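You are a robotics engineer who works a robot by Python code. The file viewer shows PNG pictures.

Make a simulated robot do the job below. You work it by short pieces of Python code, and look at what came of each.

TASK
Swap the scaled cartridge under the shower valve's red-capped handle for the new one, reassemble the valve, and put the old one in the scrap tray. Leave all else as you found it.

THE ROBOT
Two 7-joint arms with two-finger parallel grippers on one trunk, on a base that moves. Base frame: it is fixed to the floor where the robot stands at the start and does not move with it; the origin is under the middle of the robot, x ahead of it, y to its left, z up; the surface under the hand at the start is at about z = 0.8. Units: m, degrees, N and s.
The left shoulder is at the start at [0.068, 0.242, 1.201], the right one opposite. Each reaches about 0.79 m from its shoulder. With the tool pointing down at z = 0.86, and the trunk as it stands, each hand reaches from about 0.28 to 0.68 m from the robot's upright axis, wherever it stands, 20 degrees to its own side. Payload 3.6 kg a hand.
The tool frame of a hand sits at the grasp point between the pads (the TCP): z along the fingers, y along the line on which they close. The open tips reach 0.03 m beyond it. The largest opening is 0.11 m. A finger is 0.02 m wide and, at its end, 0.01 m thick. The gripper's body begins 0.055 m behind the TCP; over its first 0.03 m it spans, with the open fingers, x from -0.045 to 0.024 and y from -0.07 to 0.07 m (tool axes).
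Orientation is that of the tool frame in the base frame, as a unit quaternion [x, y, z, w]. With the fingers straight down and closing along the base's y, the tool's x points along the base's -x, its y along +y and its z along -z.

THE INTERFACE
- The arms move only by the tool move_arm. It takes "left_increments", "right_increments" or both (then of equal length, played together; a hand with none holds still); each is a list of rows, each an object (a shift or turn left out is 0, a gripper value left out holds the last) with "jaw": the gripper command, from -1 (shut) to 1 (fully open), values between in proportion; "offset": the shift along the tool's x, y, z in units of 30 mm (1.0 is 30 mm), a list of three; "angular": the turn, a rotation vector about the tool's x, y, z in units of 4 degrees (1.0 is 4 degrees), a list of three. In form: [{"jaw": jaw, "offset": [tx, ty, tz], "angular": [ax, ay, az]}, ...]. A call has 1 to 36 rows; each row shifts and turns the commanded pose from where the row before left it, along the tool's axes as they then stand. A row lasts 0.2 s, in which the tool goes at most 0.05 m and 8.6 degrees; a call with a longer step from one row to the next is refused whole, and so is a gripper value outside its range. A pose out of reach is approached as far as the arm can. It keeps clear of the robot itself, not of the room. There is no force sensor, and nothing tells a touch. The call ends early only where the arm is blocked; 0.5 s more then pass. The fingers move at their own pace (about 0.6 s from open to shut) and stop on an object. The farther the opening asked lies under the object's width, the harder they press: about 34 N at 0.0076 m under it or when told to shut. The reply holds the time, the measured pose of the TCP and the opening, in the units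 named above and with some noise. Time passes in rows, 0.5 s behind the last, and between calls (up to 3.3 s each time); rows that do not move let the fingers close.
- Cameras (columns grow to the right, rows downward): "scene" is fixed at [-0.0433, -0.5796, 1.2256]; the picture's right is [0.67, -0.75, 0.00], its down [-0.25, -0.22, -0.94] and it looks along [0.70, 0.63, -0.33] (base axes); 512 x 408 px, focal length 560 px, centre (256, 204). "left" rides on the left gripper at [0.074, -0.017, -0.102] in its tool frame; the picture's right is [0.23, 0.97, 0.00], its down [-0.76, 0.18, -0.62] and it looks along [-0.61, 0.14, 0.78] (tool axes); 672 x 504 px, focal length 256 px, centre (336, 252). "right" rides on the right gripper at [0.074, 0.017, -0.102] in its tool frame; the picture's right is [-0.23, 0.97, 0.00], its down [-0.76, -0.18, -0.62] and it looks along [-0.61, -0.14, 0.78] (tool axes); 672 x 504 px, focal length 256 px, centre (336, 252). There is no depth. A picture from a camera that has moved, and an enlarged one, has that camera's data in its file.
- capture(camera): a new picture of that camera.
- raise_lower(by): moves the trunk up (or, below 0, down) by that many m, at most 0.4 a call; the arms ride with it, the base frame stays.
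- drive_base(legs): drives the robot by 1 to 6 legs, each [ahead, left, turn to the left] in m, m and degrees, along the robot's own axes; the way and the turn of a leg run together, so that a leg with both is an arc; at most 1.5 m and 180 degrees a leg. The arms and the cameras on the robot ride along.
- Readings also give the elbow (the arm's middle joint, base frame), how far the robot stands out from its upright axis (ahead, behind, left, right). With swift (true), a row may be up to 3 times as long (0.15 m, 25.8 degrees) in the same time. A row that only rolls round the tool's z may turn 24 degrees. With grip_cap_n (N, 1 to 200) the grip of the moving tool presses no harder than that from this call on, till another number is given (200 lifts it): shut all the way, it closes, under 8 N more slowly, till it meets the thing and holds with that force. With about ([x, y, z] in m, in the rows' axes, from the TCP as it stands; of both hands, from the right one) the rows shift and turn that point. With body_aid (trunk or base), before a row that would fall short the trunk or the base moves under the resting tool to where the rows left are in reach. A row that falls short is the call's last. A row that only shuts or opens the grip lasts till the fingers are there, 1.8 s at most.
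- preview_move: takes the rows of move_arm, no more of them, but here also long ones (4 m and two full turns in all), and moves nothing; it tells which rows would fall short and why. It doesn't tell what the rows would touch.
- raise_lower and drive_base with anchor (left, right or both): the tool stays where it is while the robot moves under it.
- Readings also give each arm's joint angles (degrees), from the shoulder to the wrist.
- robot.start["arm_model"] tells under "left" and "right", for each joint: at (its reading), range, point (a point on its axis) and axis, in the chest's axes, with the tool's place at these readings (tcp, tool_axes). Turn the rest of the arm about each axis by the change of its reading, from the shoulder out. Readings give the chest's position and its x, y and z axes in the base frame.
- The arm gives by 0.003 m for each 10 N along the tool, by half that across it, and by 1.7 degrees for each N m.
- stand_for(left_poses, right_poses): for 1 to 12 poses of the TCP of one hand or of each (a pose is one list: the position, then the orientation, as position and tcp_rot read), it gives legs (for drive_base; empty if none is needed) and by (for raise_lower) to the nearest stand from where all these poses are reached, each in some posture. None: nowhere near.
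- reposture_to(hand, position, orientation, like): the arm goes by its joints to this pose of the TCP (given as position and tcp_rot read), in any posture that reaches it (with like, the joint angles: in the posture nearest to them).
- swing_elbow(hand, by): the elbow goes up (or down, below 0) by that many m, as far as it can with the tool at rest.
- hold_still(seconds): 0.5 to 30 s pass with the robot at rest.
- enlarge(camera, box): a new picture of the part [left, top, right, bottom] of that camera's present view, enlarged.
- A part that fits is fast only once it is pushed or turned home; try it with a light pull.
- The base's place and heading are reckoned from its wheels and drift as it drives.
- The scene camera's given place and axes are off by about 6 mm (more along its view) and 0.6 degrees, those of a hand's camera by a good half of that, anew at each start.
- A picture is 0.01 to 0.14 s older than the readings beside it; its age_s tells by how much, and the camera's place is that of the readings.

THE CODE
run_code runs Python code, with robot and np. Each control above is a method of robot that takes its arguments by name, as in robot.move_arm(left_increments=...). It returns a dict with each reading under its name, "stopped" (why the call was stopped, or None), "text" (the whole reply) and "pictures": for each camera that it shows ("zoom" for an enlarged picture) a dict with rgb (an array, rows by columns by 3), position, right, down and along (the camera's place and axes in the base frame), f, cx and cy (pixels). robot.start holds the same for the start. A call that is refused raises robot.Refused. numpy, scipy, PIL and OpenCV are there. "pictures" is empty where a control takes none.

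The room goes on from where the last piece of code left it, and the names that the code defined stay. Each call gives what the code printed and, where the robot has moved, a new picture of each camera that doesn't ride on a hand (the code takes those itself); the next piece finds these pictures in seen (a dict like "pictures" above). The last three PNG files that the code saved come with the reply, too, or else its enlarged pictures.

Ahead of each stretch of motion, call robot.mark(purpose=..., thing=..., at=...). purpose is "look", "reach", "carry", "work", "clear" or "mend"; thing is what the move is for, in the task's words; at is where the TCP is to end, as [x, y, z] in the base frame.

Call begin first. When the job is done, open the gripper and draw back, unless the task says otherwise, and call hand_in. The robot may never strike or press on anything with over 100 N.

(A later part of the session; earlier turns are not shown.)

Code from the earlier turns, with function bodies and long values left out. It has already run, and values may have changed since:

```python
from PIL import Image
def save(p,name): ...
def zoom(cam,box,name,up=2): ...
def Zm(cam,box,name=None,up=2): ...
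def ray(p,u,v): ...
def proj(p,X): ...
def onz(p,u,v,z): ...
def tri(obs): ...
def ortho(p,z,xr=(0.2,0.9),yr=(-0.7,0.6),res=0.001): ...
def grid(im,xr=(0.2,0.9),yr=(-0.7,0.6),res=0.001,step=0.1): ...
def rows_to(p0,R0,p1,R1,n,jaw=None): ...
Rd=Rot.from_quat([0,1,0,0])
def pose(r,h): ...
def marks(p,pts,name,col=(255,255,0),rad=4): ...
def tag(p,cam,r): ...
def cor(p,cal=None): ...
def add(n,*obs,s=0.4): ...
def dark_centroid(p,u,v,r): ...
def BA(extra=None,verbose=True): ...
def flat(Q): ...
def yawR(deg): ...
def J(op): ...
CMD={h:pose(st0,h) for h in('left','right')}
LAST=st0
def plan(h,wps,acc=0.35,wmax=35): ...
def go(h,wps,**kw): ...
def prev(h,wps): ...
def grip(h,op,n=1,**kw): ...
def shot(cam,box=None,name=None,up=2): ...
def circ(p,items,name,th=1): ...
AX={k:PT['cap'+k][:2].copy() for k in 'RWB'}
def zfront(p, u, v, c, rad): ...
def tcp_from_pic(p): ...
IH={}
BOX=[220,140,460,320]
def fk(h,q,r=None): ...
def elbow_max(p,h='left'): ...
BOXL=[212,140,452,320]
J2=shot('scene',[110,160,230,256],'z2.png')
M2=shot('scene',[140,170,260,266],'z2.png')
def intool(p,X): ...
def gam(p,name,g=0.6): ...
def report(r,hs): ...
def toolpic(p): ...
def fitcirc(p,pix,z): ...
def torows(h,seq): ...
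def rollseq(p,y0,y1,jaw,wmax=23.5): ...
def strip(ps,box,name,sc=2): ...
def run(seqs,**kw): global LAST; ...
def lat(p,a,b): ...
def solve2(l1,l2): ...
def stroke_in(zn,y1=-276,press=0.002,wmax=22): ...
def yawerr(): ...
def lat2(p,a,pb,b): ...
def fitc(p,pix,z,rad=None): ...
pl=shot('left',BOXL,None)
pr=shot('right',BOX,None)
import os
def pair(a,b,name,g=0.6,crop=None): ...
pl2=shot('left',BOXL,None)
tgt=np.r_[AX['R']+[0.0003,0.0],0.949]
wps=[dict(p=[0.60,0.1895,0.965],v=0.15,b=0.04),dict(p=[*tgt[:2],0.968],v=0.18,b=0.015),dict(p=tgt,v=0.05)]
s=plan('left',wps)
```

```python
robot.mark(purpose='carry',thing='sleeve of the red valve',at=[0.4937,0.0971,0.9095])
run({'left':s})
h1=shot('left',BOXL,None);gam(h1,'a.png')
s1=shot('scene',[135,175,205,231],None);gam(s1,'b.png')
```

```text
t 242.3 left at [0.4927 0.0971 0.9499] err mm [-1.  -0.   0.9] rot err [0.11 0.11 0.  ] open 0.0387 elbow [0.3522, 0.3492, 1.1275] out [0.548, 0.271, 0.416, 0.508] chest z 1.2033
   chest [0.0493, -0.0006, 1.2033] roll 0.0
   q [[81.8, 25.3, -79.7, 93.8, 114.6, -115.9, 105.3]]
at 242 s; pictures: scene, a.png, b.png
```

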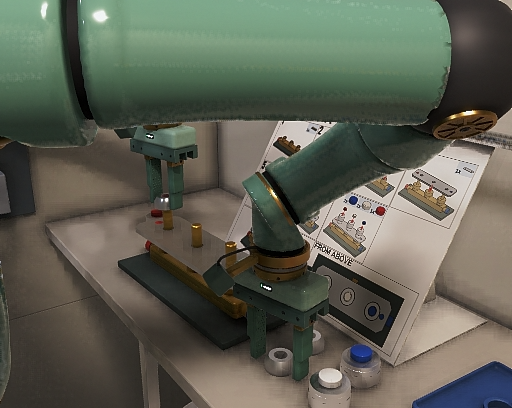

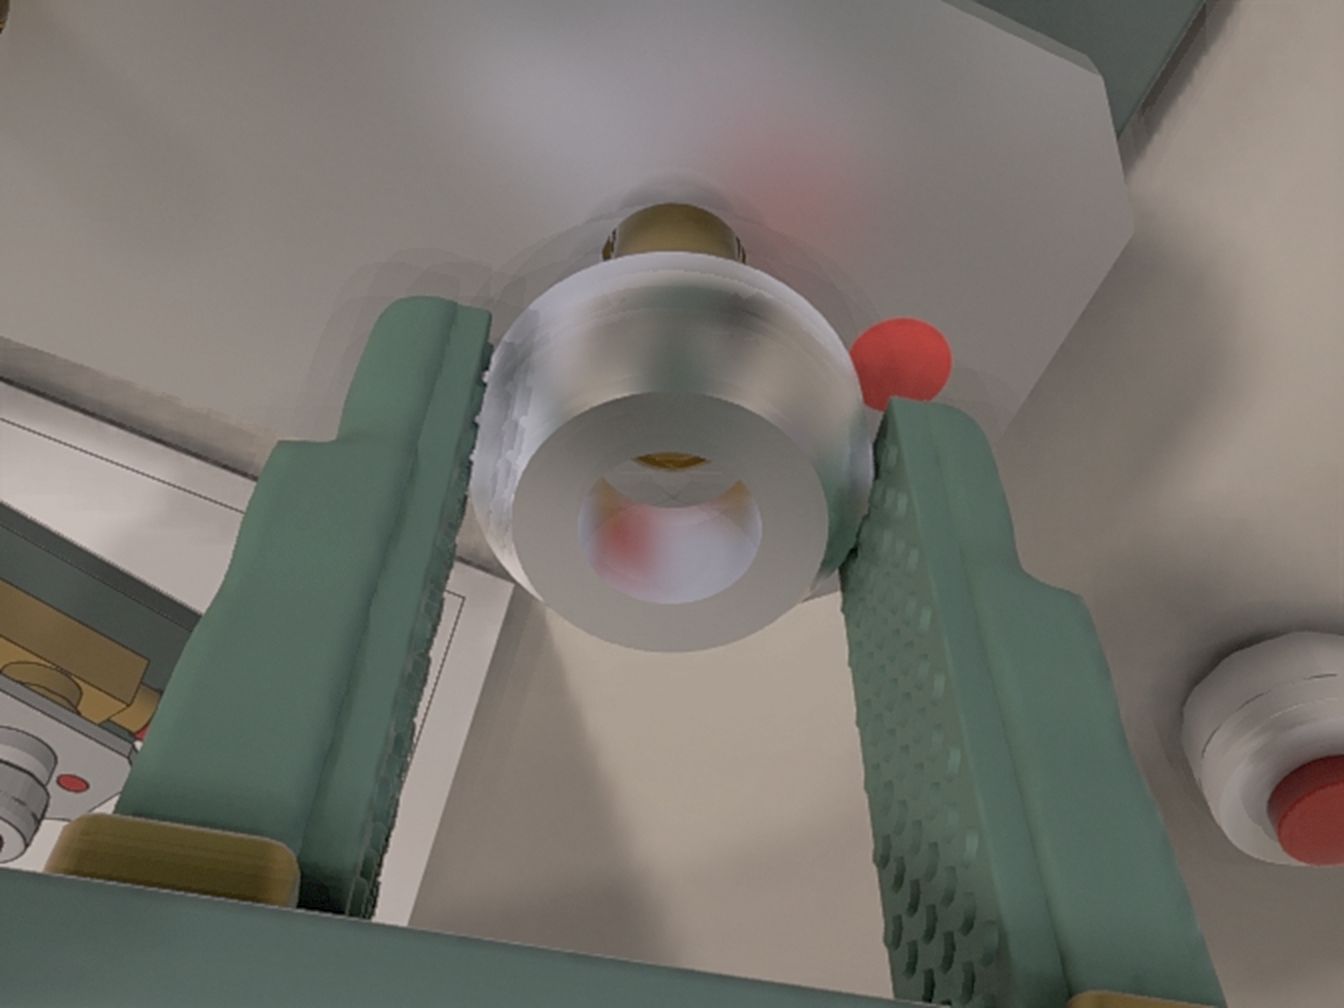

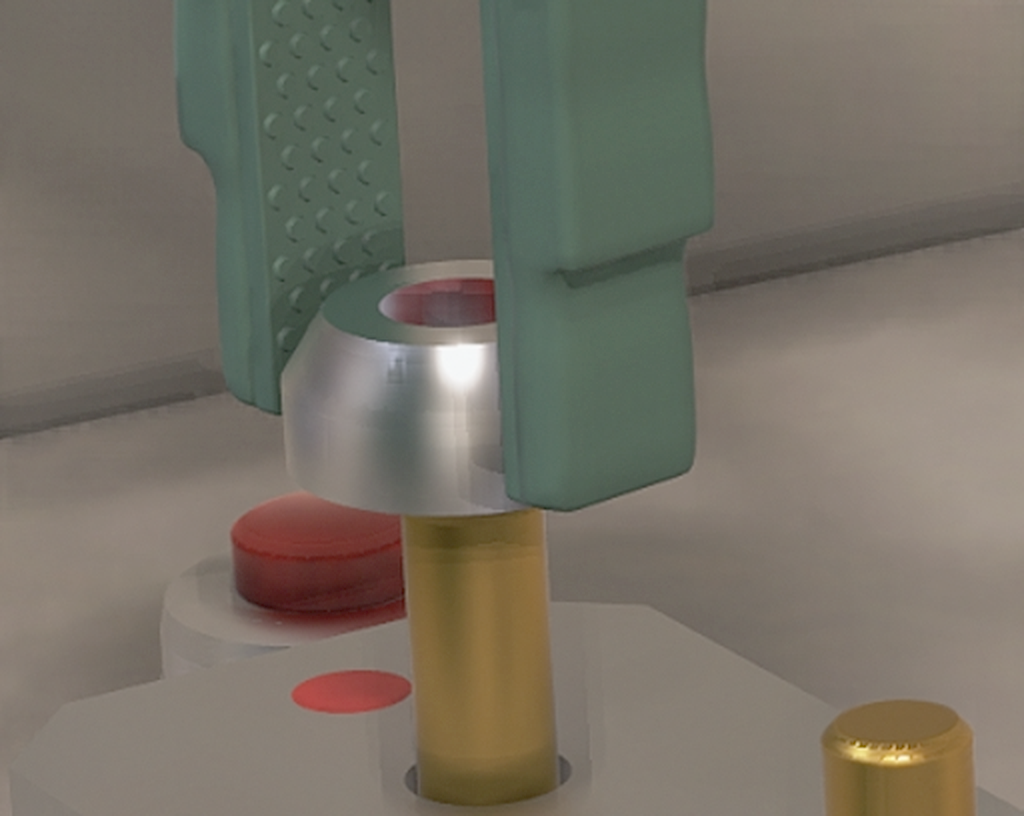

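```python
zt=0.9499-0.0135
lh=lat(h1,(670,528,zt),(674.5,250,0.8775))
zz=zfront(s1,476,540,AX['R']+[0.0016,0.0004],0.008)
ls=lat(s1,(458,302,zt),(475.5,540,0.903))
d=solve2(lh,ls)
# through-hole view of the stem top's far edge
q=cor(h1);print(onz(q,672,469,0.911),onz(q,670,528,zt),onz(q,674.5,250,0.8775))
print(lat(h1,(670,528,zt),(671.5,469,0.9105)))
```

```text
lat -0.13 -0.37 full [-1.4402 -0.4204] [ 8.8493 10.5092] => shift mm [ 0.4401 -0.0384]
[0.5014 0.1005 0.911 ] [0.4922 0.0985 0.9364] [0.4907 0.0981 0.8775]
(array([-0.2012,  0.9796]), np.float64(3.3076828471567614e-05), array([0.0096, 0.002 ]))
at 242 s; pictures: none, as the robot has not moved
```

```python
robot.mark(purpose='carry',thing='sleeve of the red valve',at=[0.494,0.0971,0.9085])
xy=CMD['left'][0][:2]+[0.0003,0]
go('left',[dict(p=[*xy,0.938],v=0.025),dict(p=[*xy,0.915],v=0.045),dict(p=[*xy,0.9083],v=0.025)])
h2=shot('left',BOXL,None);pair(IH['sR'],h2,'a.png',crop=[300,200,1050,900])
s2=shot('scene',[135,185,205,241],None);gam(s2,'b.png')
```

```text
t 244.0 left at [0.4942 0.0973 0.9114] err mm [0.2 0.2 3.1] rot err [0.11 0.   0.  ] open 0.0387 elbow [0.3486, 0.3465, 1.1014] out [0.549, 0.271, 0.413, 0.508] chest z 1.2027
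   chest [0.0479, -0.0007, 1.2027] roll -0.0001
   q [[77.1, 24.6, -79.9, 91.4, 107.9, -112.1, 101.5]]
at 244 s; pictures: scene, a.png, b.png
```

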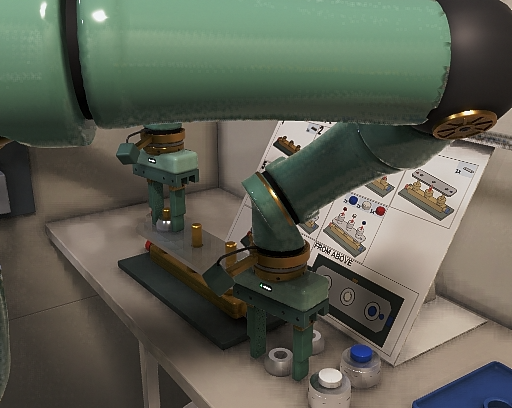

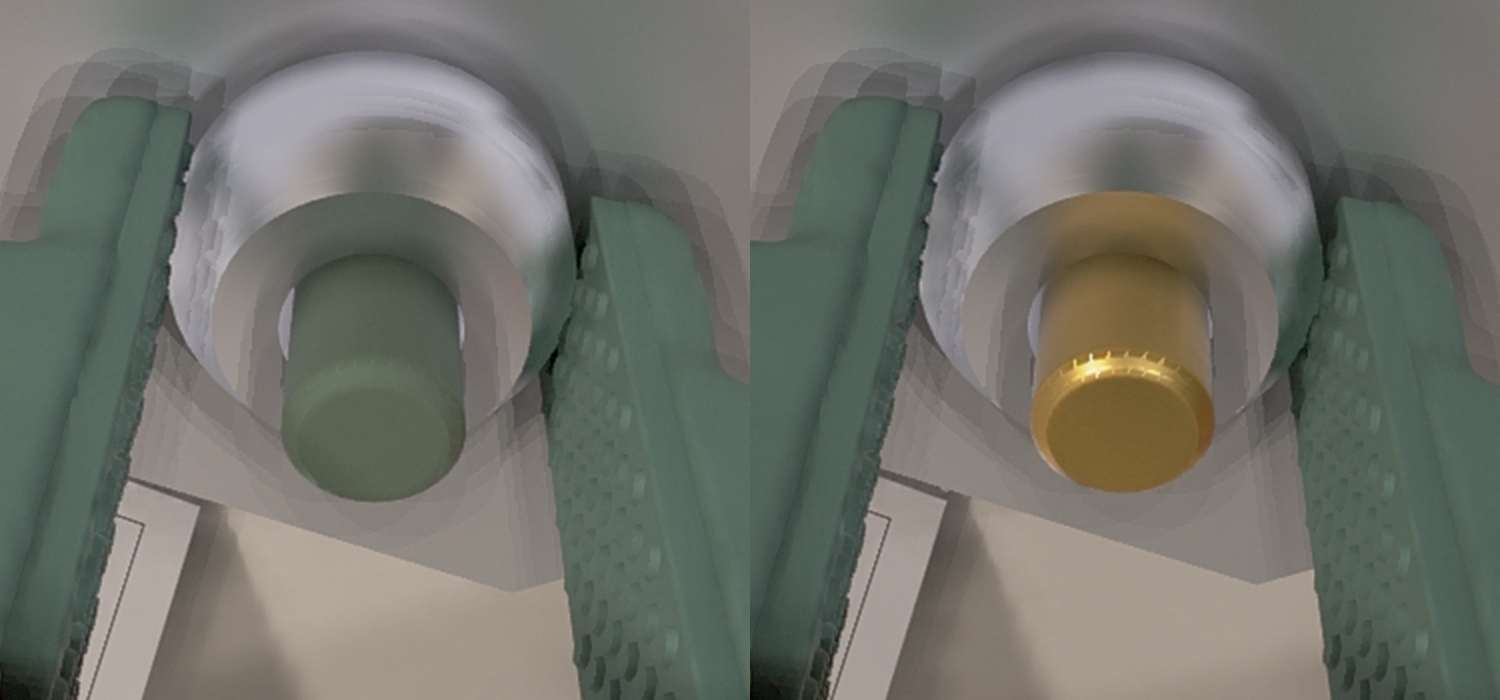

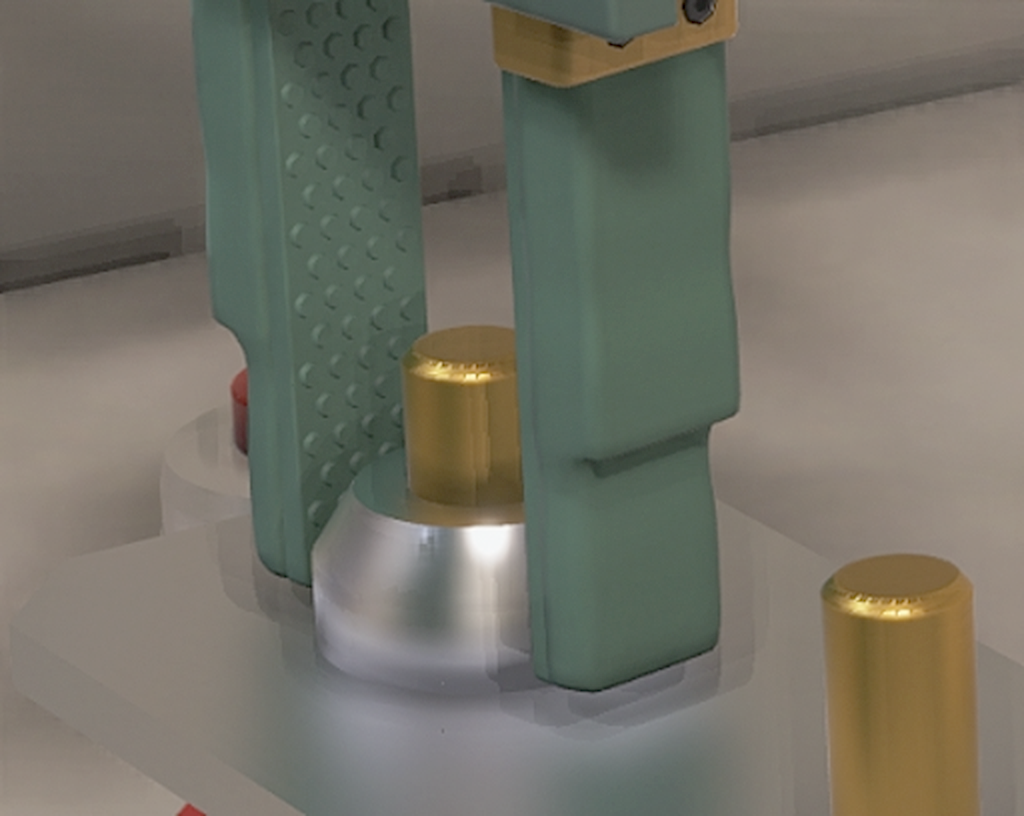

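```python
c=np.array([0.4950,0.0975])
print('sleeve top near edge',zfront(s2,492,526,c,0.0151),'bottom',zfront(s2,500,694,c,0.020))
print('stem top',onz(cor(s2),476,347,0.911))
pics={k:v for k,v in globals().items() if isinstance(v,dict) and 'rgb' in v and 'f' in v}
for k,v in pics.items():
    if v.get('cam','?') in('scene','?') and abs(v['position'][1]+0.5796)<0.01:
        print(k,np.asarray(v['rgb']).shape,round(v['f']),round(v['cx']),round(v['cy']),{h:v['hands'][h][0] for h in v['hands']} if 'hands' in v else '')
```

```text
sleeve top near edge 0.8953692802744434 bottom 0.8769839815667115
stem top [0.4957 0.0983 0.911 ]
S1 (816, 1024, 3) 2690 757 115 {'left': array([0.4904, 0.1352, 1.0021]), 'right': array([ 0.3964, -0.1117,  1.0741])}
S2 (816, 1024, 3) 4764 988 162 {'left': array([0.4904, 0.1352, 1.0021]), 'right': array([ 0.3964, -0.1117,  1.0741])}
S3 (816, 1024, 3) 5124 -1317 -1049 {'left': array([0.4904, 0.1352, 1.0021]), 'right': array([ 0.3964, -0.1117,  1.0741])}
S4 (816, 1024, 3) 2178 995 288 {'left': array([0.4904, 0.1352, 1.0021]), 'right': array([ 0.3964, -0.1117,  1.0741])}
B2 (816, 1024, 3) 4764 733 289 {'left': array([0.4901, 0.1353, 1.0021]), 'right': array([ 0.4616, -0.0789,  0.9321])}
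B4 (816, 1024, 3) 4764 733 119 {'left': array([0.4901, 0.1353, 1.002 ]), 'right': array([ 0.4614, -0.0781,  0.9385])}
C2 (816, 1024, 3) 4764 733 119 {'left': array([0.4897, 0.1361, 1.0017]), 'right': array([ 0.4584, -0.2997,  0.8352])}
C3 (816, 1024, 3) 3876 -304 -595 {'left': array([0.4897, 0.1361, 1.0017]), 'right': array([ 0.4584, -0.2997,  0.8352])}
C4 (816, 1024, 3) 3876 -304 -595 {'left': array([0.4901, 0.1357, 1.0014]), 'right': array([ 0.4595, -0.2993,  0.8341])}
D2 (816, 1024, 3) 4764 988 1734 {'left': array([0.4901, 0.1358, 1.0015]), 'right': array([ 0.4594, -0.0801,  0.9466])}
E2 (816, 1024, 3) 4764 733 119 {'left': array([0.4901, 0.1358, 1.0015]), 'right': array([ 0.461 , -0.0805,  0.9097])}
E3 (816, 1024, 3) 4764 733 119 {'left': array([0.4901, 0.1359, 1.0014]), 'right': array([ 0.4615, -0.0796,  0.9539])}
H2 (816, 1024, 3) 4764 1243 374 {'left': array([0.4934, 0.0958, 0.9324]), 'right': array([ 0.4686, -0.2152,  0.8327])}
H4 (816, 1024, 3) 4764 1243 374 {'left': array([0.4928, 0.0968, 0.9396]), 'right': array([ 0.4689, -0.2153,  0.8325])}
I2 (816, 1024, 3) 4764 1243 544 {'left': array([0.5995, 0.2655, 0.8361]), 'right': array([ 0.4681, -0.2149,  0.8335])}
J2 (816, 1024, 3) 4764 1243 374 {'left': array([0.4934, 0.0958, 0.9098]), 'right': array([ 0.4681, -0.2148,  0.8336])}
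J4 (816, 1024, 3) 4764 1243 374 {'left': array([0.6   , 0.1889, 0.8319]), 'right': array([ 0.4682, -0.2147,  0.8336])}
K2 (816, 1024, 3) 4764 988 289 {'left': array([0.5988, 0.1891, 0.832 ]), 'right': array([0.4777, 0.0092, 0.9335])}
K4 (816, 1024, 3) 3876 -97 -595 {'left': array([0.6012, 0.1888, 0.8325]), 'right': array([ 0.3932, -0.2981,  0.8377])}
M2 (816, 1024, 3) 4764 988 289 {'left': array([0.6014, 0.1889, 0.8323]), 'right': array([0.4762, 0.0082, 0.9109])}
M5 (816, 1024, 3) 3573 837 153 {'left': array([0.6014, 0.1887, 0.8324]), 'right': array([ 0.4093, -0.2147,  0.8336])}
N3 (816, 1024, 3) 3573 837 344 {'left': array([0.4778, 0.0098, 0.9495]), 'right': array([ 0.4094, -0.2147,  0.8337])}
N5 (816, 1024, 3) 3573 837 153 {'left': array([0.4783, 0.0089, 0.8885]), 'right': array([ 0.4094, -0.2148,  0.8336])}
N7 (816, 1024, 3) 3573 837 153 {'left': array([0.477 , 0.0083, 0.8982]), 'right': array([ 0.4094, -0.2147,  0.8336])}
O2 (816, 1024, 3) 3573 837 153 {'left': array([0.6014, 0.2648, 0.9272]), 'right': array([ 0.4095, -0.2177,  0.8333])}
O4 (816, 1024, 3) 7146 1481 115 {'left': array([0.6014, 0.2648, 0.9272]), 'right': array([ 0.4095, -0.2177,  0.8333])}
Q2 (816, 1024, 3) 4764 1243 289 {'left': array([0.6013, 0.2633, 0.9267]), 'right': array([0.4925, 0.0976, 0.9258])}
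T2 (816, 1024, 3) 3573 1632 727 {'left': array([0.6013, 0.2633, 0.9267]), 'right': array([0.4925, 0.0976, 0.9258])}
T3 (816, 1024, 3) 3573 1060 1300 {'left': array([0.6141, 0.2512, 0.9257]), 'right': array([0.4921, 0.1018, 0.9259])}
Q4 (816, 1024, 3) 4764 1243 204 {'left': array([0.6141, 0.2512, 0.9255]), 'right': array([0.4919, 0.0974, 0.8858])}
Q6 (816, 1024, 3) 4764 1243 204 {'left': array([0.6154, 0.2512, 0.9254]), 'right': array([0.4935, 0.0972, 0.8866])}
Q8 (816, 1024, 3) 4764 1243 204 {'left': array([0.6146, 0.2518, 0.9256]), 'right': array([0.4934, 0.0972, 0.886 ])}
U2 (816, 1024, 3) 4764 1243 204 {'left': array([0.6145, 0.2515, 0.9255]), 'right': array([0.4938, 0.0978, 0.8856])}
U4 (816, 1024, 3) 4764 1243 204 {'left': array([0.6142, 0.2502, 0.9258]), 'right': array([0.4929, 0.0961, 0.8863])}
U6 (816, 1024, 3) 4764 1243 204 {'left': array([0.6152, 0.2513, 0.9259]), 'right': array([0.4953, 0.0981, 0.8866])}
U8 (816, 1024, 3) 4764 1243 204 {'left': array([0.6151, 0.2503, 0.9266]), 'right': array([0.4938, 0.0973, 0.8899])}
U9 (816, 1024, 3) 4764 1243 204 {'left': array([0.6151, 0.2503, 0.9266]), 'right': array([0.4938, 0.0973, 0.8899])}
U12 (816, 1024, 3) 4764 1243 204 {'left': array([0.615 , 0.25  , 0.9269]), 'right': array([0.4925, 0.0976, 0.8908])}
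U14 (816, 1024, 3) 4764 1243 204 {'left': array([0.6156, 0.2516, 0.9246]), 'right': array([0.4925, 0.0976, 0.8908])}
U16 (816, 1024, 3) 4764 1243 204 {'left': array([0.6151, 0.2505, 0.9261]), 'right': array([0.4938, 0.0962, 0.8883])}
U18 (816, 1024, 3) 4764 1243 204 {'left': array([0.6152, 0.251 , 0.9256]), 'right': array([0.494 , 0.0965, 0.8906])}
U20 (816, 1024, 3) 4764 1243 204 {'left': array([0.615 , 0.2503, 0.9263]), 'right': array([0.4938, 0.0967, 0.8904])}
U22 (816, 1024, 3) 4764 1243 204 {'left': array([0.6145, 0.2503, 0.9264]), 'right': array([0.4934, 0.0981, 0.8965])}
V2 (816, 1024, 3) 4764 1243 204 {'left': array([0.6145, 0.2503, 0.9267]), 'right': array([ 0.3483, -0.2149,  0.8318])}
V5 (816, 1024, 3) 4764 1243 204 {'left': array([0.6145, 0.2505, 0.9266]), 'right': array([0.4951, 0.096 , 0.9095])}
V6 (816, 1024, 3) 4764 1243 204 {'left': array([0.6146, 0.2505, 0.9266]), 'right': array([0.4951, 0.0968, 0.9099])}
V8 (816, 1024, 3) 4764 1243 204 {'left': array([0.6146, 0.2505, 0.9266]), 'right': array([0.4955, 0.0976, 0.9175])}
V10 (816, 1024, 3) 7146 1608 178 {'left': array([0.6145, 0.2505, 0.9266]), 'right': array([0.494 , 0.0969, 0.9496])}
V11 (816, 1024, 3) 4764 1243 204 {'left': array([0.6145, 0.2505, 0.9266]), 'right': array([0.494 , 0.0969, 0.9496])}
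X2 (816, 1024, 3) 7146 -2240 -1606 {'left': array([0.614 , 0.2514, 0.9272]), 'right': array([ 0.4985, -0.4522,  0.9035])}
X5 (816, 1024, 3) 7146 1608 178 {'left': array([0.6142, 0.2517, 0.927 ]), 'right': array([0.4951, 0.0989, 0.9417])}
X7 (816, 1024, 3) 7146 1608 178 {'left': array([0.6142, 0.2516, 0.9269]), 'right': array([0.4964, 0.0964, 0.9362])}
X9 (816, 1024, 3) 4764 1243 204 {'left': array([0.6141, 0.2516, 0.9271]), 'right': array([0.4962, 0.0974, 0.909 ])}
X10 (816, 1024, 3) 4764 1243 204 {'left': array([0.6136, 0.2517, 0.9274]), 'right': array([0.4961, 0.0973, 0.9089])}
X11 (816, 1024, 3) 4764 1243 204 {'left': array([0.6142, 0.2516, 0.927 ]), 'right': array([0.497 , 0.0975, 0.9075])}
Y4 (816, 1024, 3) 7146 1608 306 {'left': array([0.6142, 0.2516, 0.927 ]), 'right': array([0.4947, 0.0981, 0.947 ])}
Y6 (816, 1024, 3) 4764 1243 204 {'left': array([0.6139, 0.2517, 0.9272]), 'right': array([0.496 , 0.098 , 0.8958])}
Y8 (816, 1024, 3) 4764 1243 204 {'left': array([0.6137, 0.2517, 0.9274]), 'right': array([0.4954, 0.0974, 0.8923])}
Y10 (816, 1024, 3) 4764 1243 204 {'left': array([0.6138, 0.2519, 0.9273]), 'right': array([0.4941, 0.0992, 0.8898])}
Y14 (816, 1024, 3) 4764 1243 204 {'left': array([0.6143, 0.2518, 0.9268]), 'right': array([0.4942, 0.097 , 0.8852])}
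Y16 (816, 1024, 3) 4764 1243 204 {'left': array([0.6141, 0.2515, 0.9268]), 'right': array([0.4937, 0.0968, 0.8845])}
Z2 (816, 1024, 3) 4764 1243 204 {'left': array([0.6143, 0.2512, 0.9266]), 'right': array([ 0.4077, -0.2134,  0.8962])}
Z5 (816, 1024, 3) 3573 837 217 {'left': array([0.4783, 0.0073, 0.9382]), 'right': array([ 0.4068, -0.2144,  0.8343])}
Z9 (816, 1024, 3) 3573 837 153 {'left': array([0.4777, 0.0076, 0.889 ]), 'right': array([ 0.4066, -0.2143,  0.8346])}
ps (816, 1024, 3) 2858 747 275 {'left': array([0.6001, 0.1899, 0.8322]), 'right': array([ 0.4067, -0.2143,  0.8344])}
s1 (816, 1024, 3) 8167 1765 423 {'left': array([0.4927, 0.0971, 0.9499]), 'right': array([ 0.4066, -0.2142,  0.8346])}
s2 (816, 1024, 3) 8167 1765 277 {'left': array([0.4942, 0.0973, 0.9114]), 'right': array([ 0.4064, -0.2141,  0.8347])}
at 244 s; pictures: none, as the robot has not moved
```

```python
s3=shot('scene',[110,160,230,256],None)
print(s3['cx'],s3['cy'])
pair(J2,s3,'a.png',crop=[250,250,750,700])
im=Image.open('a.png');im.resize((im.width*3//2,im.height*3//2),Image.LANCZOS).save('a.png')
```

```text
1243.0 374.0
at 244 s; pictures: a.png
```

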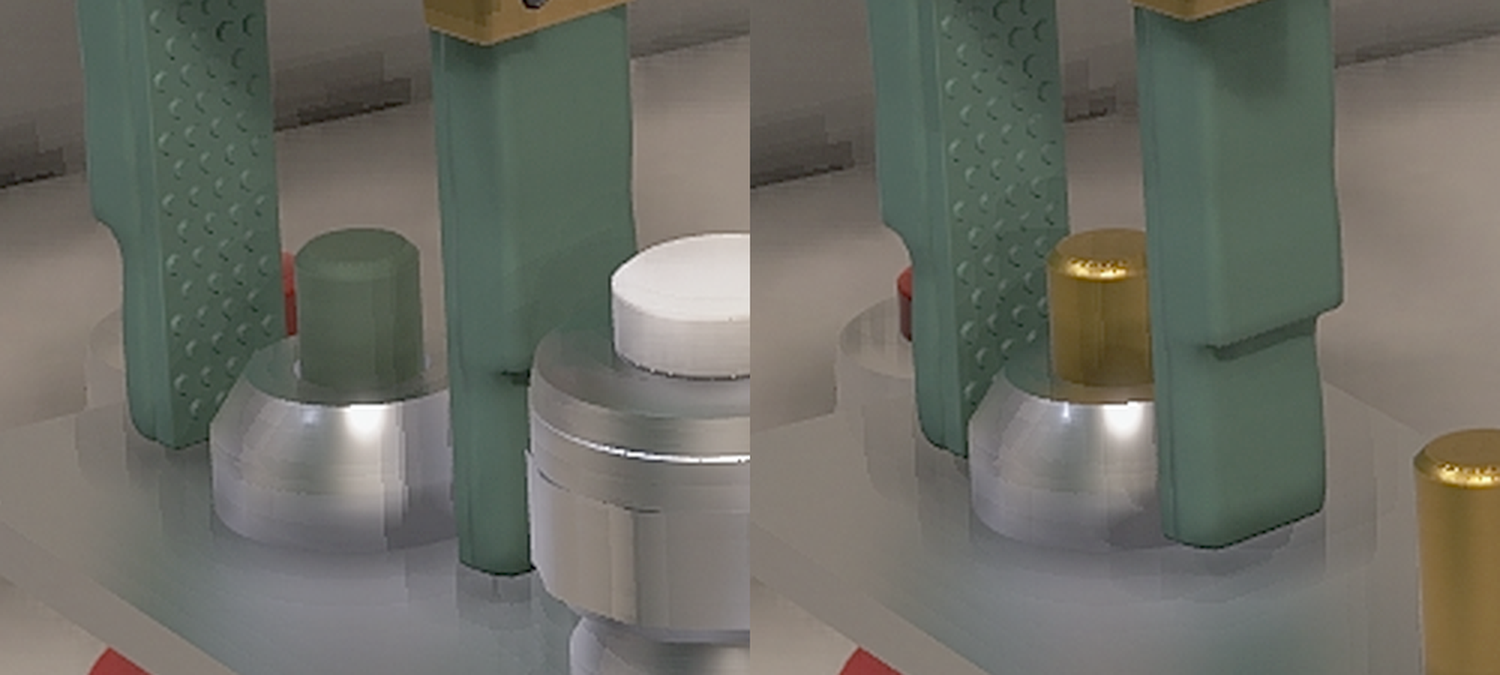

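```python
robot.mark(purpose='clear',thing='sleeve of the red valve',at=[0.494,0.097,0.965])
pL=np.r_[CMD['left'][0][:2]-[0.0005,0],0.9098];pR=CMD['right'][0]
run({'left':[(pL,Rd,-1.0),(pL,Rd,J(0.064)),(pL,Rd,J(0.064))],'right':[(pR,Rd,-1.0)]*3})
r1=shot('right',BOX,None);pair(IH['sW'],r1,'a.png',crop=[300,200,1050,900])
s3=shot('scene',[110,160,230,256],None)
pair(J2,s3,'b.png',crop=[250,250,750,700])
im=Image.open('b.png');im.resize((im.width*3//2,im.height*3//2),Image.LANCZOS).save('b.png')
wl=[dict(p=[*pL[:2],0.962],v=0.12,b=0.015),dict(p=[0.59,0.19,0.955],v=0.2,b=0.04),dict(p=[0.60,0.265,0.885],v=0.15,b=0.008),dict(p=[0.60,0.265,0.836],v=0.06)]
tw=np.r_[AX['W']+[0.001,0],0.949]
wr=[dict(p=[*pR[:2],0.968],v=0.15,b=0.04),dict(p=[*tw[:2],0.968],v=0.18,b=0.015),dict(p=tw,v=0.05)]
sl,sr=plan('left',wl),plan('right',wr)
for i in range(max(len(sl),len(sr))): print(sl[min(i,len(sl)-1)][0].round(3),sr[min(i,len(sr)-1)][0].round(3))
prev('left',wl);prev('right',wr)
```

```text
t 244.9 left at [0.4929 0.0964 0.9104] err mm [-0.6 -0.7  0.6] rot err [0.11 0.   0.  ] open 0.0637 elbow [0.3468, 0.3459, 1.0997] out [0.548, 0.271, 0.413, 0.508] chest z 1.2026
t 244.9 right at [ 0.4082 -0.2144  0.834 ] err mm [-1.8  0.6  0.5] rot err [-0.11  0.11 -0.34] open 0.0386 elbow [0.3167, -0.4307, 1.1895] out [0.548, 0.271, 0.413, 0.508] chest z 1.2026
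   chest [0.0484, -0.0009, 1.2026] roll 0.0001
   q [[77.0, 24.7, -79.9, 91.7, 107.9, -112.0, 101.7], [99.1, 41.8, -127.1, 112.2, -122.3, 66.4, -123.5]]
[0.493 0.097 0.916] [ 0.41  -0.215  0.84 ]
[0.493 0.097 0.936] [ 0.41  -0.215  0.859]
[0.496 0.1   0.958] [ 0.41  -0.215  0.887]
[0.518 0.12  0.96 ] [ 0.41  -0.215  0.915]
[0.546 0.147 0.958] [ 0.411 -0.213  0.943]
[0.573 0.175 0.955] [ 0.416 -0.196  0.965]
[0.588 0.2   0.943] [ 0.426 -0.164  0.968]
[0.594 0.222 0.925] [ 0.436 -0.131  0.968]
[0.597 0.243 0.905] [ 0.446 -0.098  0.968]
[0.599 0.26  0.889] [ 0.456 -0.066  0.968]
[0.6   0.265 0.878] [ 0.466 -0.033  0.968]
[0.6   0.265 0.866] [ 0.474 -0.007  0.968]
[0.6   0.265 0.854] [0.478 0.006 0.964]
[0.6   0.265 0.843] [0.479 0.009 0.955]
[0.6   0.265 0.836] [0.479 0.009 0.949]
every row is in reach
right hand would fall short: row 13 (row 13: the arm would meet the other arm; short by 0.007 m and 0.0 degrees; the last pose is in reach with the trunk moved by 0.05 m; with body_aid the robot looks for a place from which the rows are in reach)
at 245 s; pictures: scene, a.png, b.png
```

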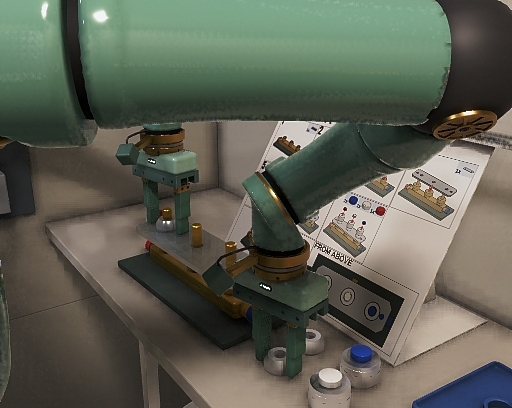

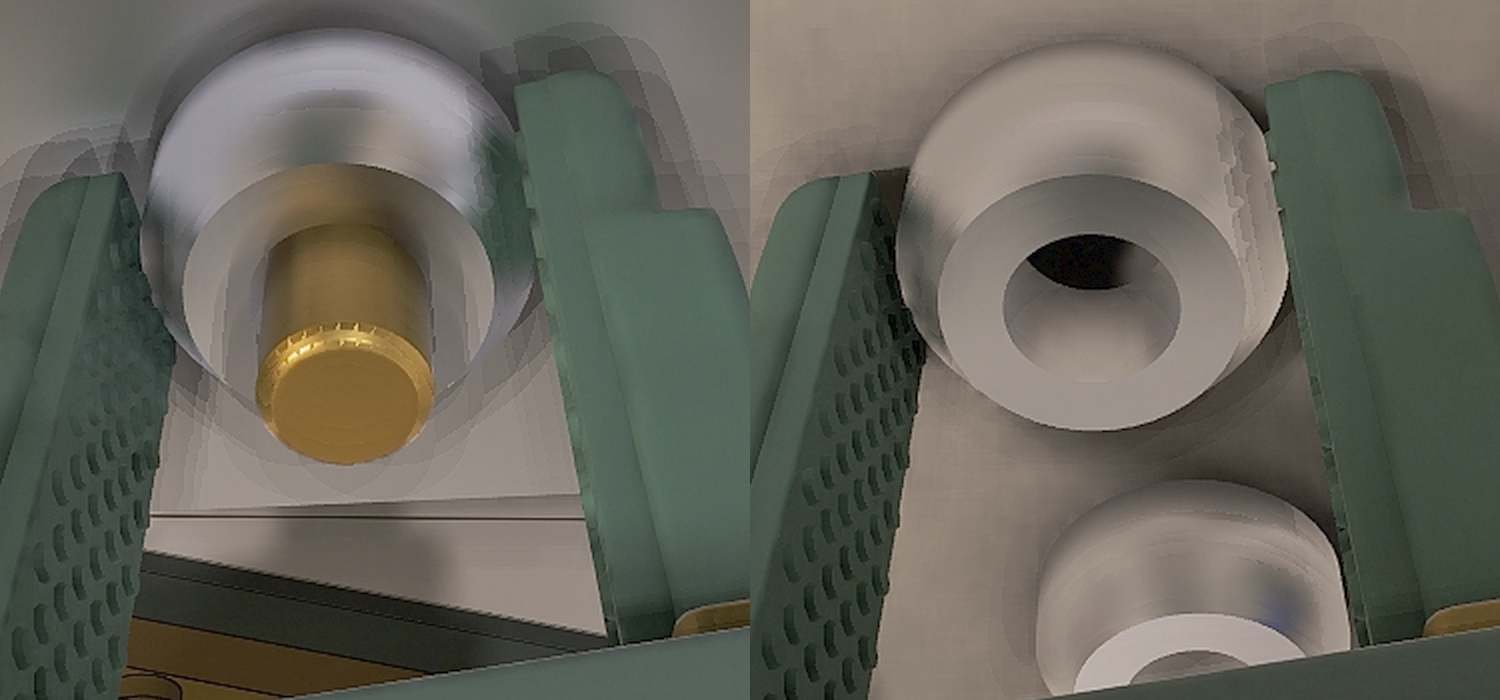

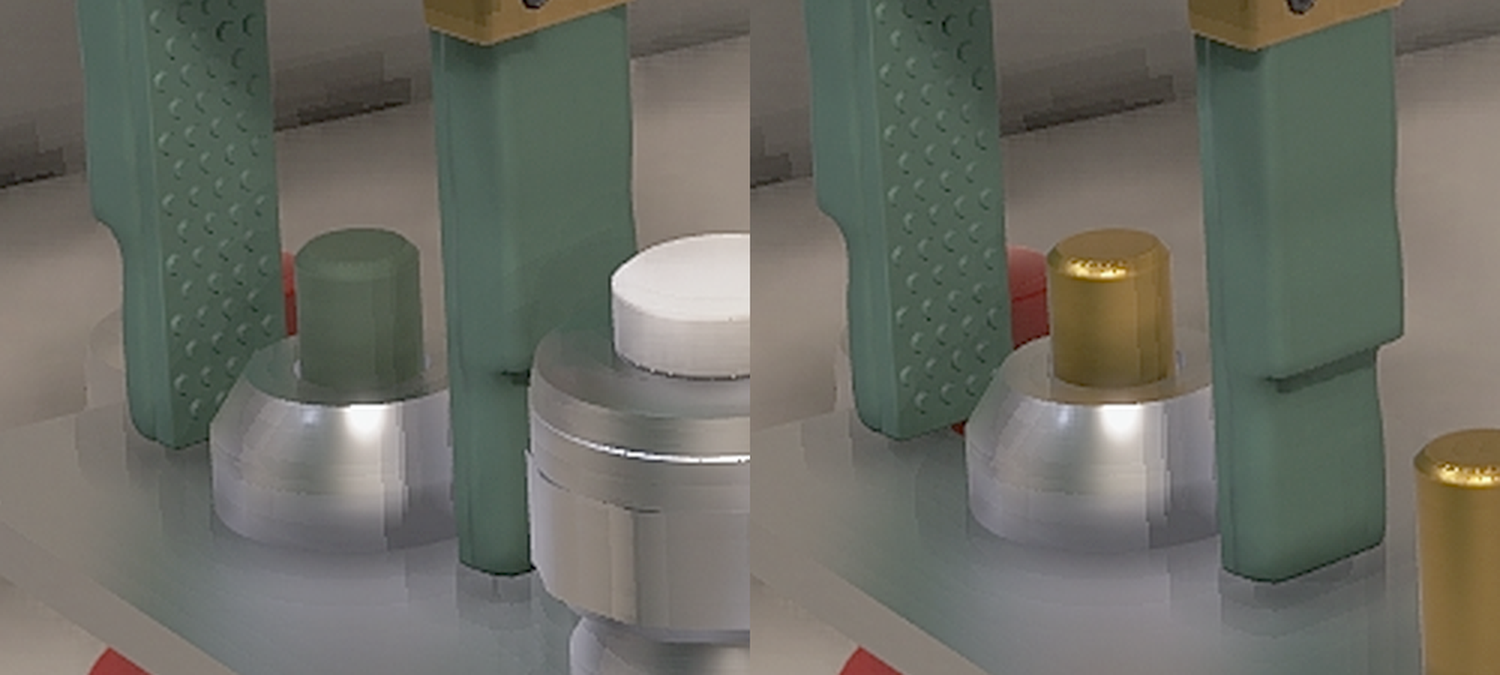

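```python
tw=np.array([0.4772,0.0083,0.949])
wr=[dict(p=[*pR[:2],0.968],v=0.15,b=0.04),dict(p=[*tw[:2],0.968],v=0.18,b=0.015),dict(p=tw,v=0.05)]
sr=plan('right',wr)
def prev2(seqs):
    N=max(len(s) for s in seqs.values())
    t=robot.preview_move(**{h+'_increments':torows(h,s+[s[-1]]*(N-len(s))) for h,s in seqs.items()})['text'];print(t);return t
t=prev2({'left':sl,'right':sr})
if 'every row is in reach' in t:
    robot.mark(purpose='carry',thing='sleeve of the middle valve',at=[0.4772,0.0083,0.9095])
    run({'left':sl,'right':sr})
    h1=shot('right',BOX,None);gam(h1,'a.png')
    s1=shot('scene',[162,188,232,244],None);gam(s1,'b.png')
    l1=shot('left',BOXL,None);pair(IH['hR'],l1,'c.png',crop=[300,150,1050,900])
```

```text
every row is in reach
t 248.4 left at [0.598  0.2645 0.8353] err mm [-2.  -0.5 -0.7] rot err [0.11 0.11 0.  ] open 0.0637 elbow [0.3284, 0.3592, 1.0773] out [0.658, 0.27, 0.433, 0.315] chest z 1.203
t 248.4 right at [0.4761 0.0094 0.9505] err mm [-1.1  1.1  1.5] rot err [-0.11  0.11 -0.34] open 0.0386 elbow [0.378, -0.244, 1.2369] out [0.658, 0.27, 0.433, 0.315] chest z 1.203
   chest [0.0488, 0.0001, 1.203] roll 0.0002
   q [[70.3, 27.2, -69.0, 55.2, 96.1, -99.1, 55.5], [106.0, 5.9, -112.1, 84.8, -103.1, 83.0, -128.2]]
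at 250 s; pictures: scene, a.png, b.png, c.png
```

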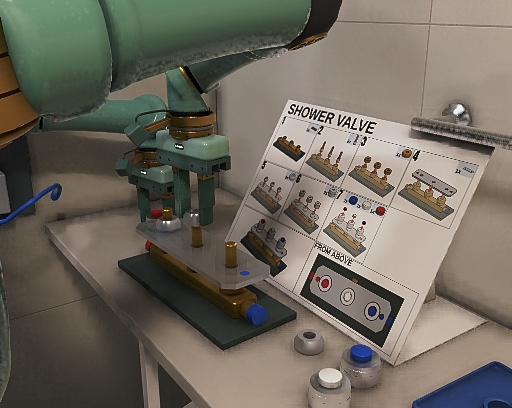

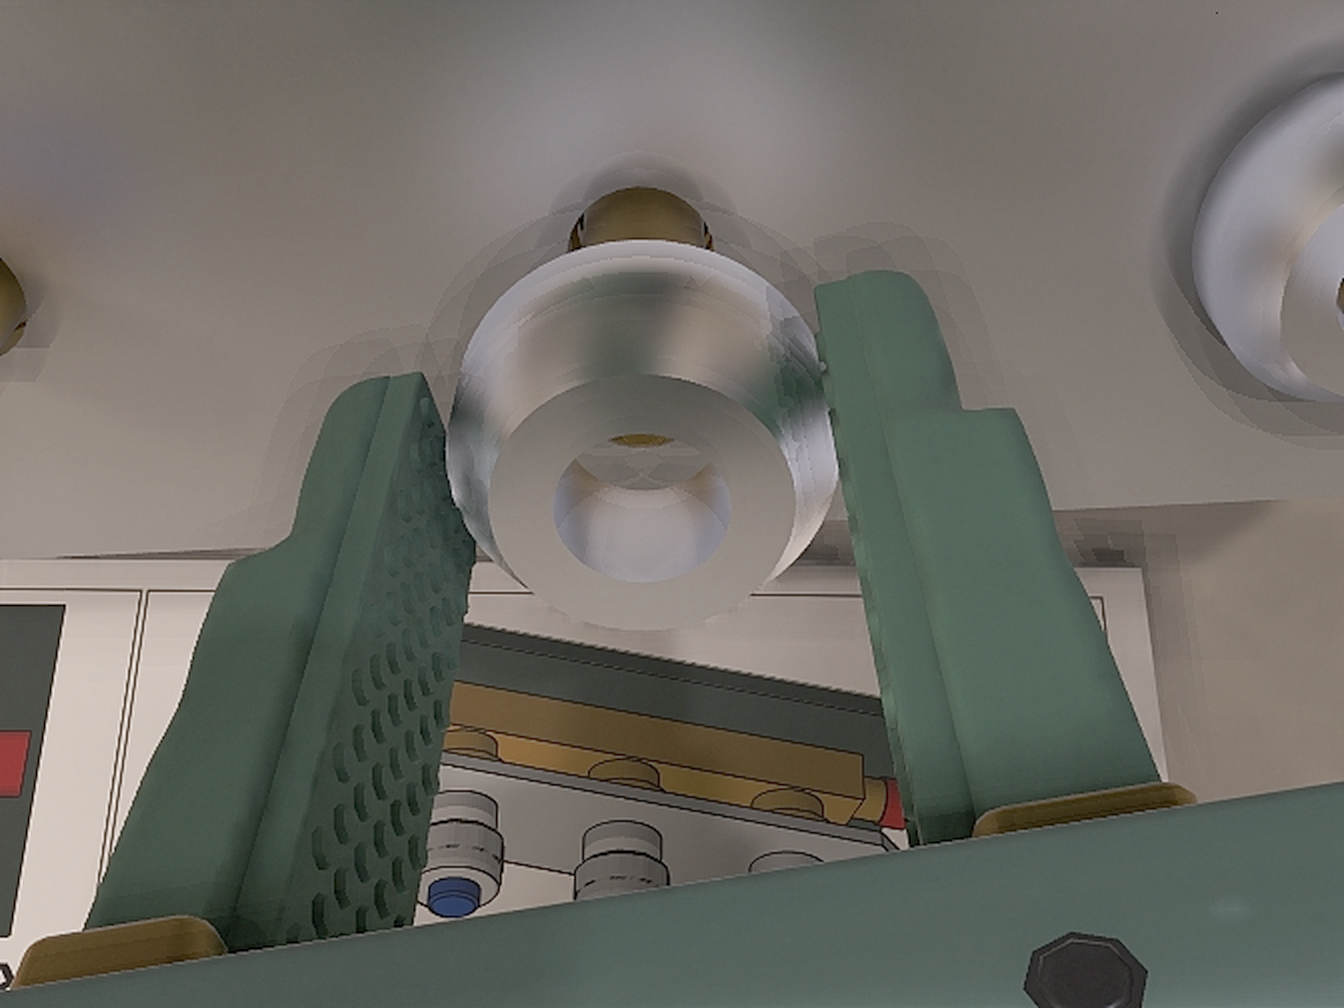

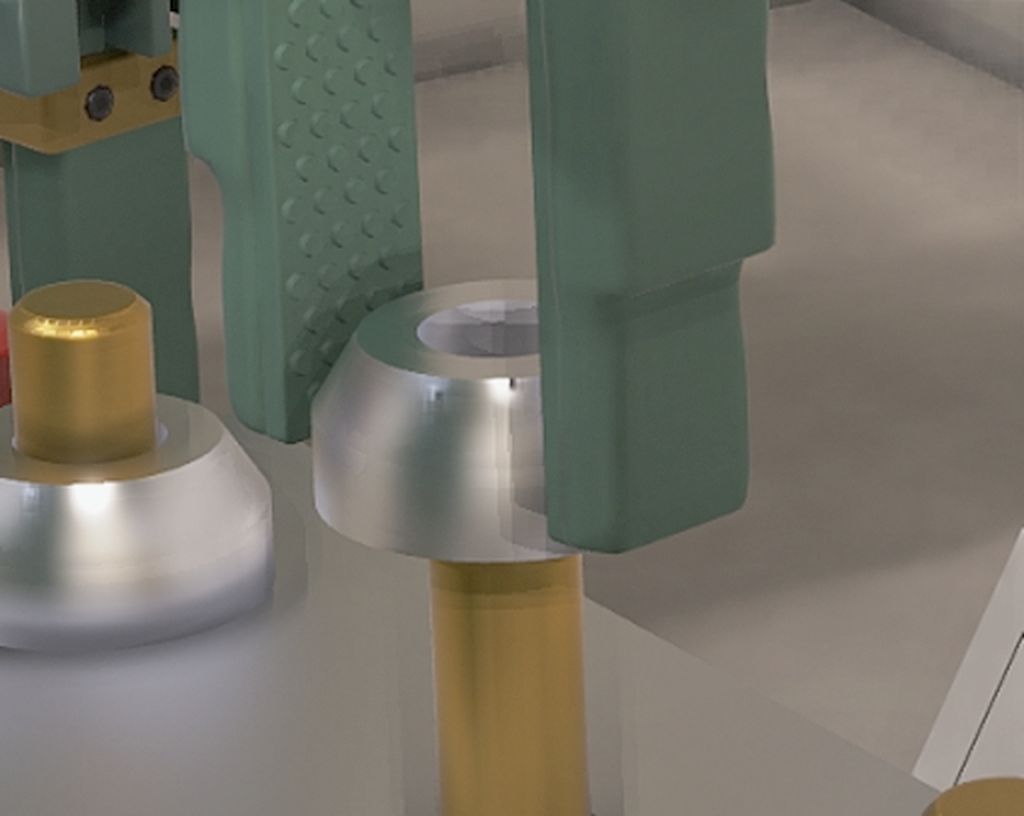

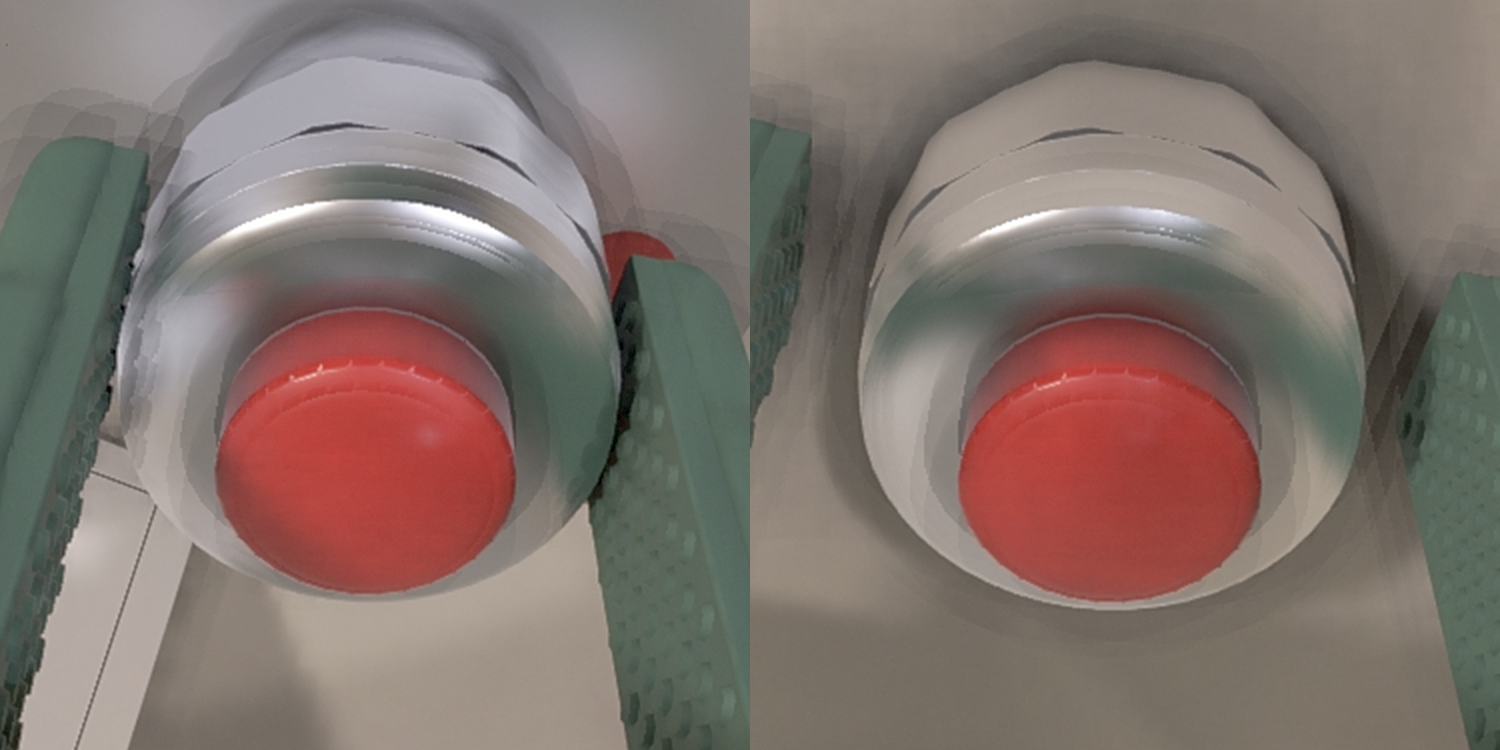

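```python
zt=0.9505-0.0135
lh=lat(h1,(642,508,zt),(641,238,0.8775))
ls=lat(s1,(499,328,zt),(506.5,580,0.905))
d=solve2(lh,ls)
print(lat(h1,(642,508,zt),(640,446,0.9105)))
if np.linalg.norm(d)<0.0012:
    xy=CMD['right'][0][:2]+0.5*d
    robot.mark(purpose='carry',thing='sleeve of the middle valve',at=[*xy,0.9085])
    go('right',[dict(p=[*xy,0.938],v=0.025),dict(p=[*xy,0.915],v=0.045),dict(p=[*xy,0.9083],v=0.025)])
    h2=shot('right',BOX,None);pair(IH['sW'],h2,'a.png',crop=[300,200,1050,900])
    s2=shot('scene',[140,170,260,266],None);pair(M2,s2,'b.png',crop=[250,250,750,700])
    im=Image.open('b.png');im.resize((im.width*3//2,im.height*3//2),Image.LANCZOS).save('b.png')
```

```text
lat -0.52 0.3 full [-1.18   -0.2323] [6.3071 7.5522] => shift mm [-0.7137 -0.3536]
(array([0.2485, 0.9686]), np.float64(-0.0002720055238799317), array([ 0.009 , -0.0026]))
t 251.3 right at [0.4755 0.0101 0.9111] err mm [-1.3  2.   2.8] rot err [-0.23  0.   -0.34] open 0.0386 elbow [0.3821, -0.2431, 1.21] out [0.658, 0.271, 0.433, 0.31] chest z 1.2034
   chest [0.0483, 0.0006, 1.2034] roll -0.0001
   q [[101.6, 4.9, -114.0, 82.9, -105.3, 79.5, -126.6]]
at 252 s; pictures: scene, a.png, b.png
```

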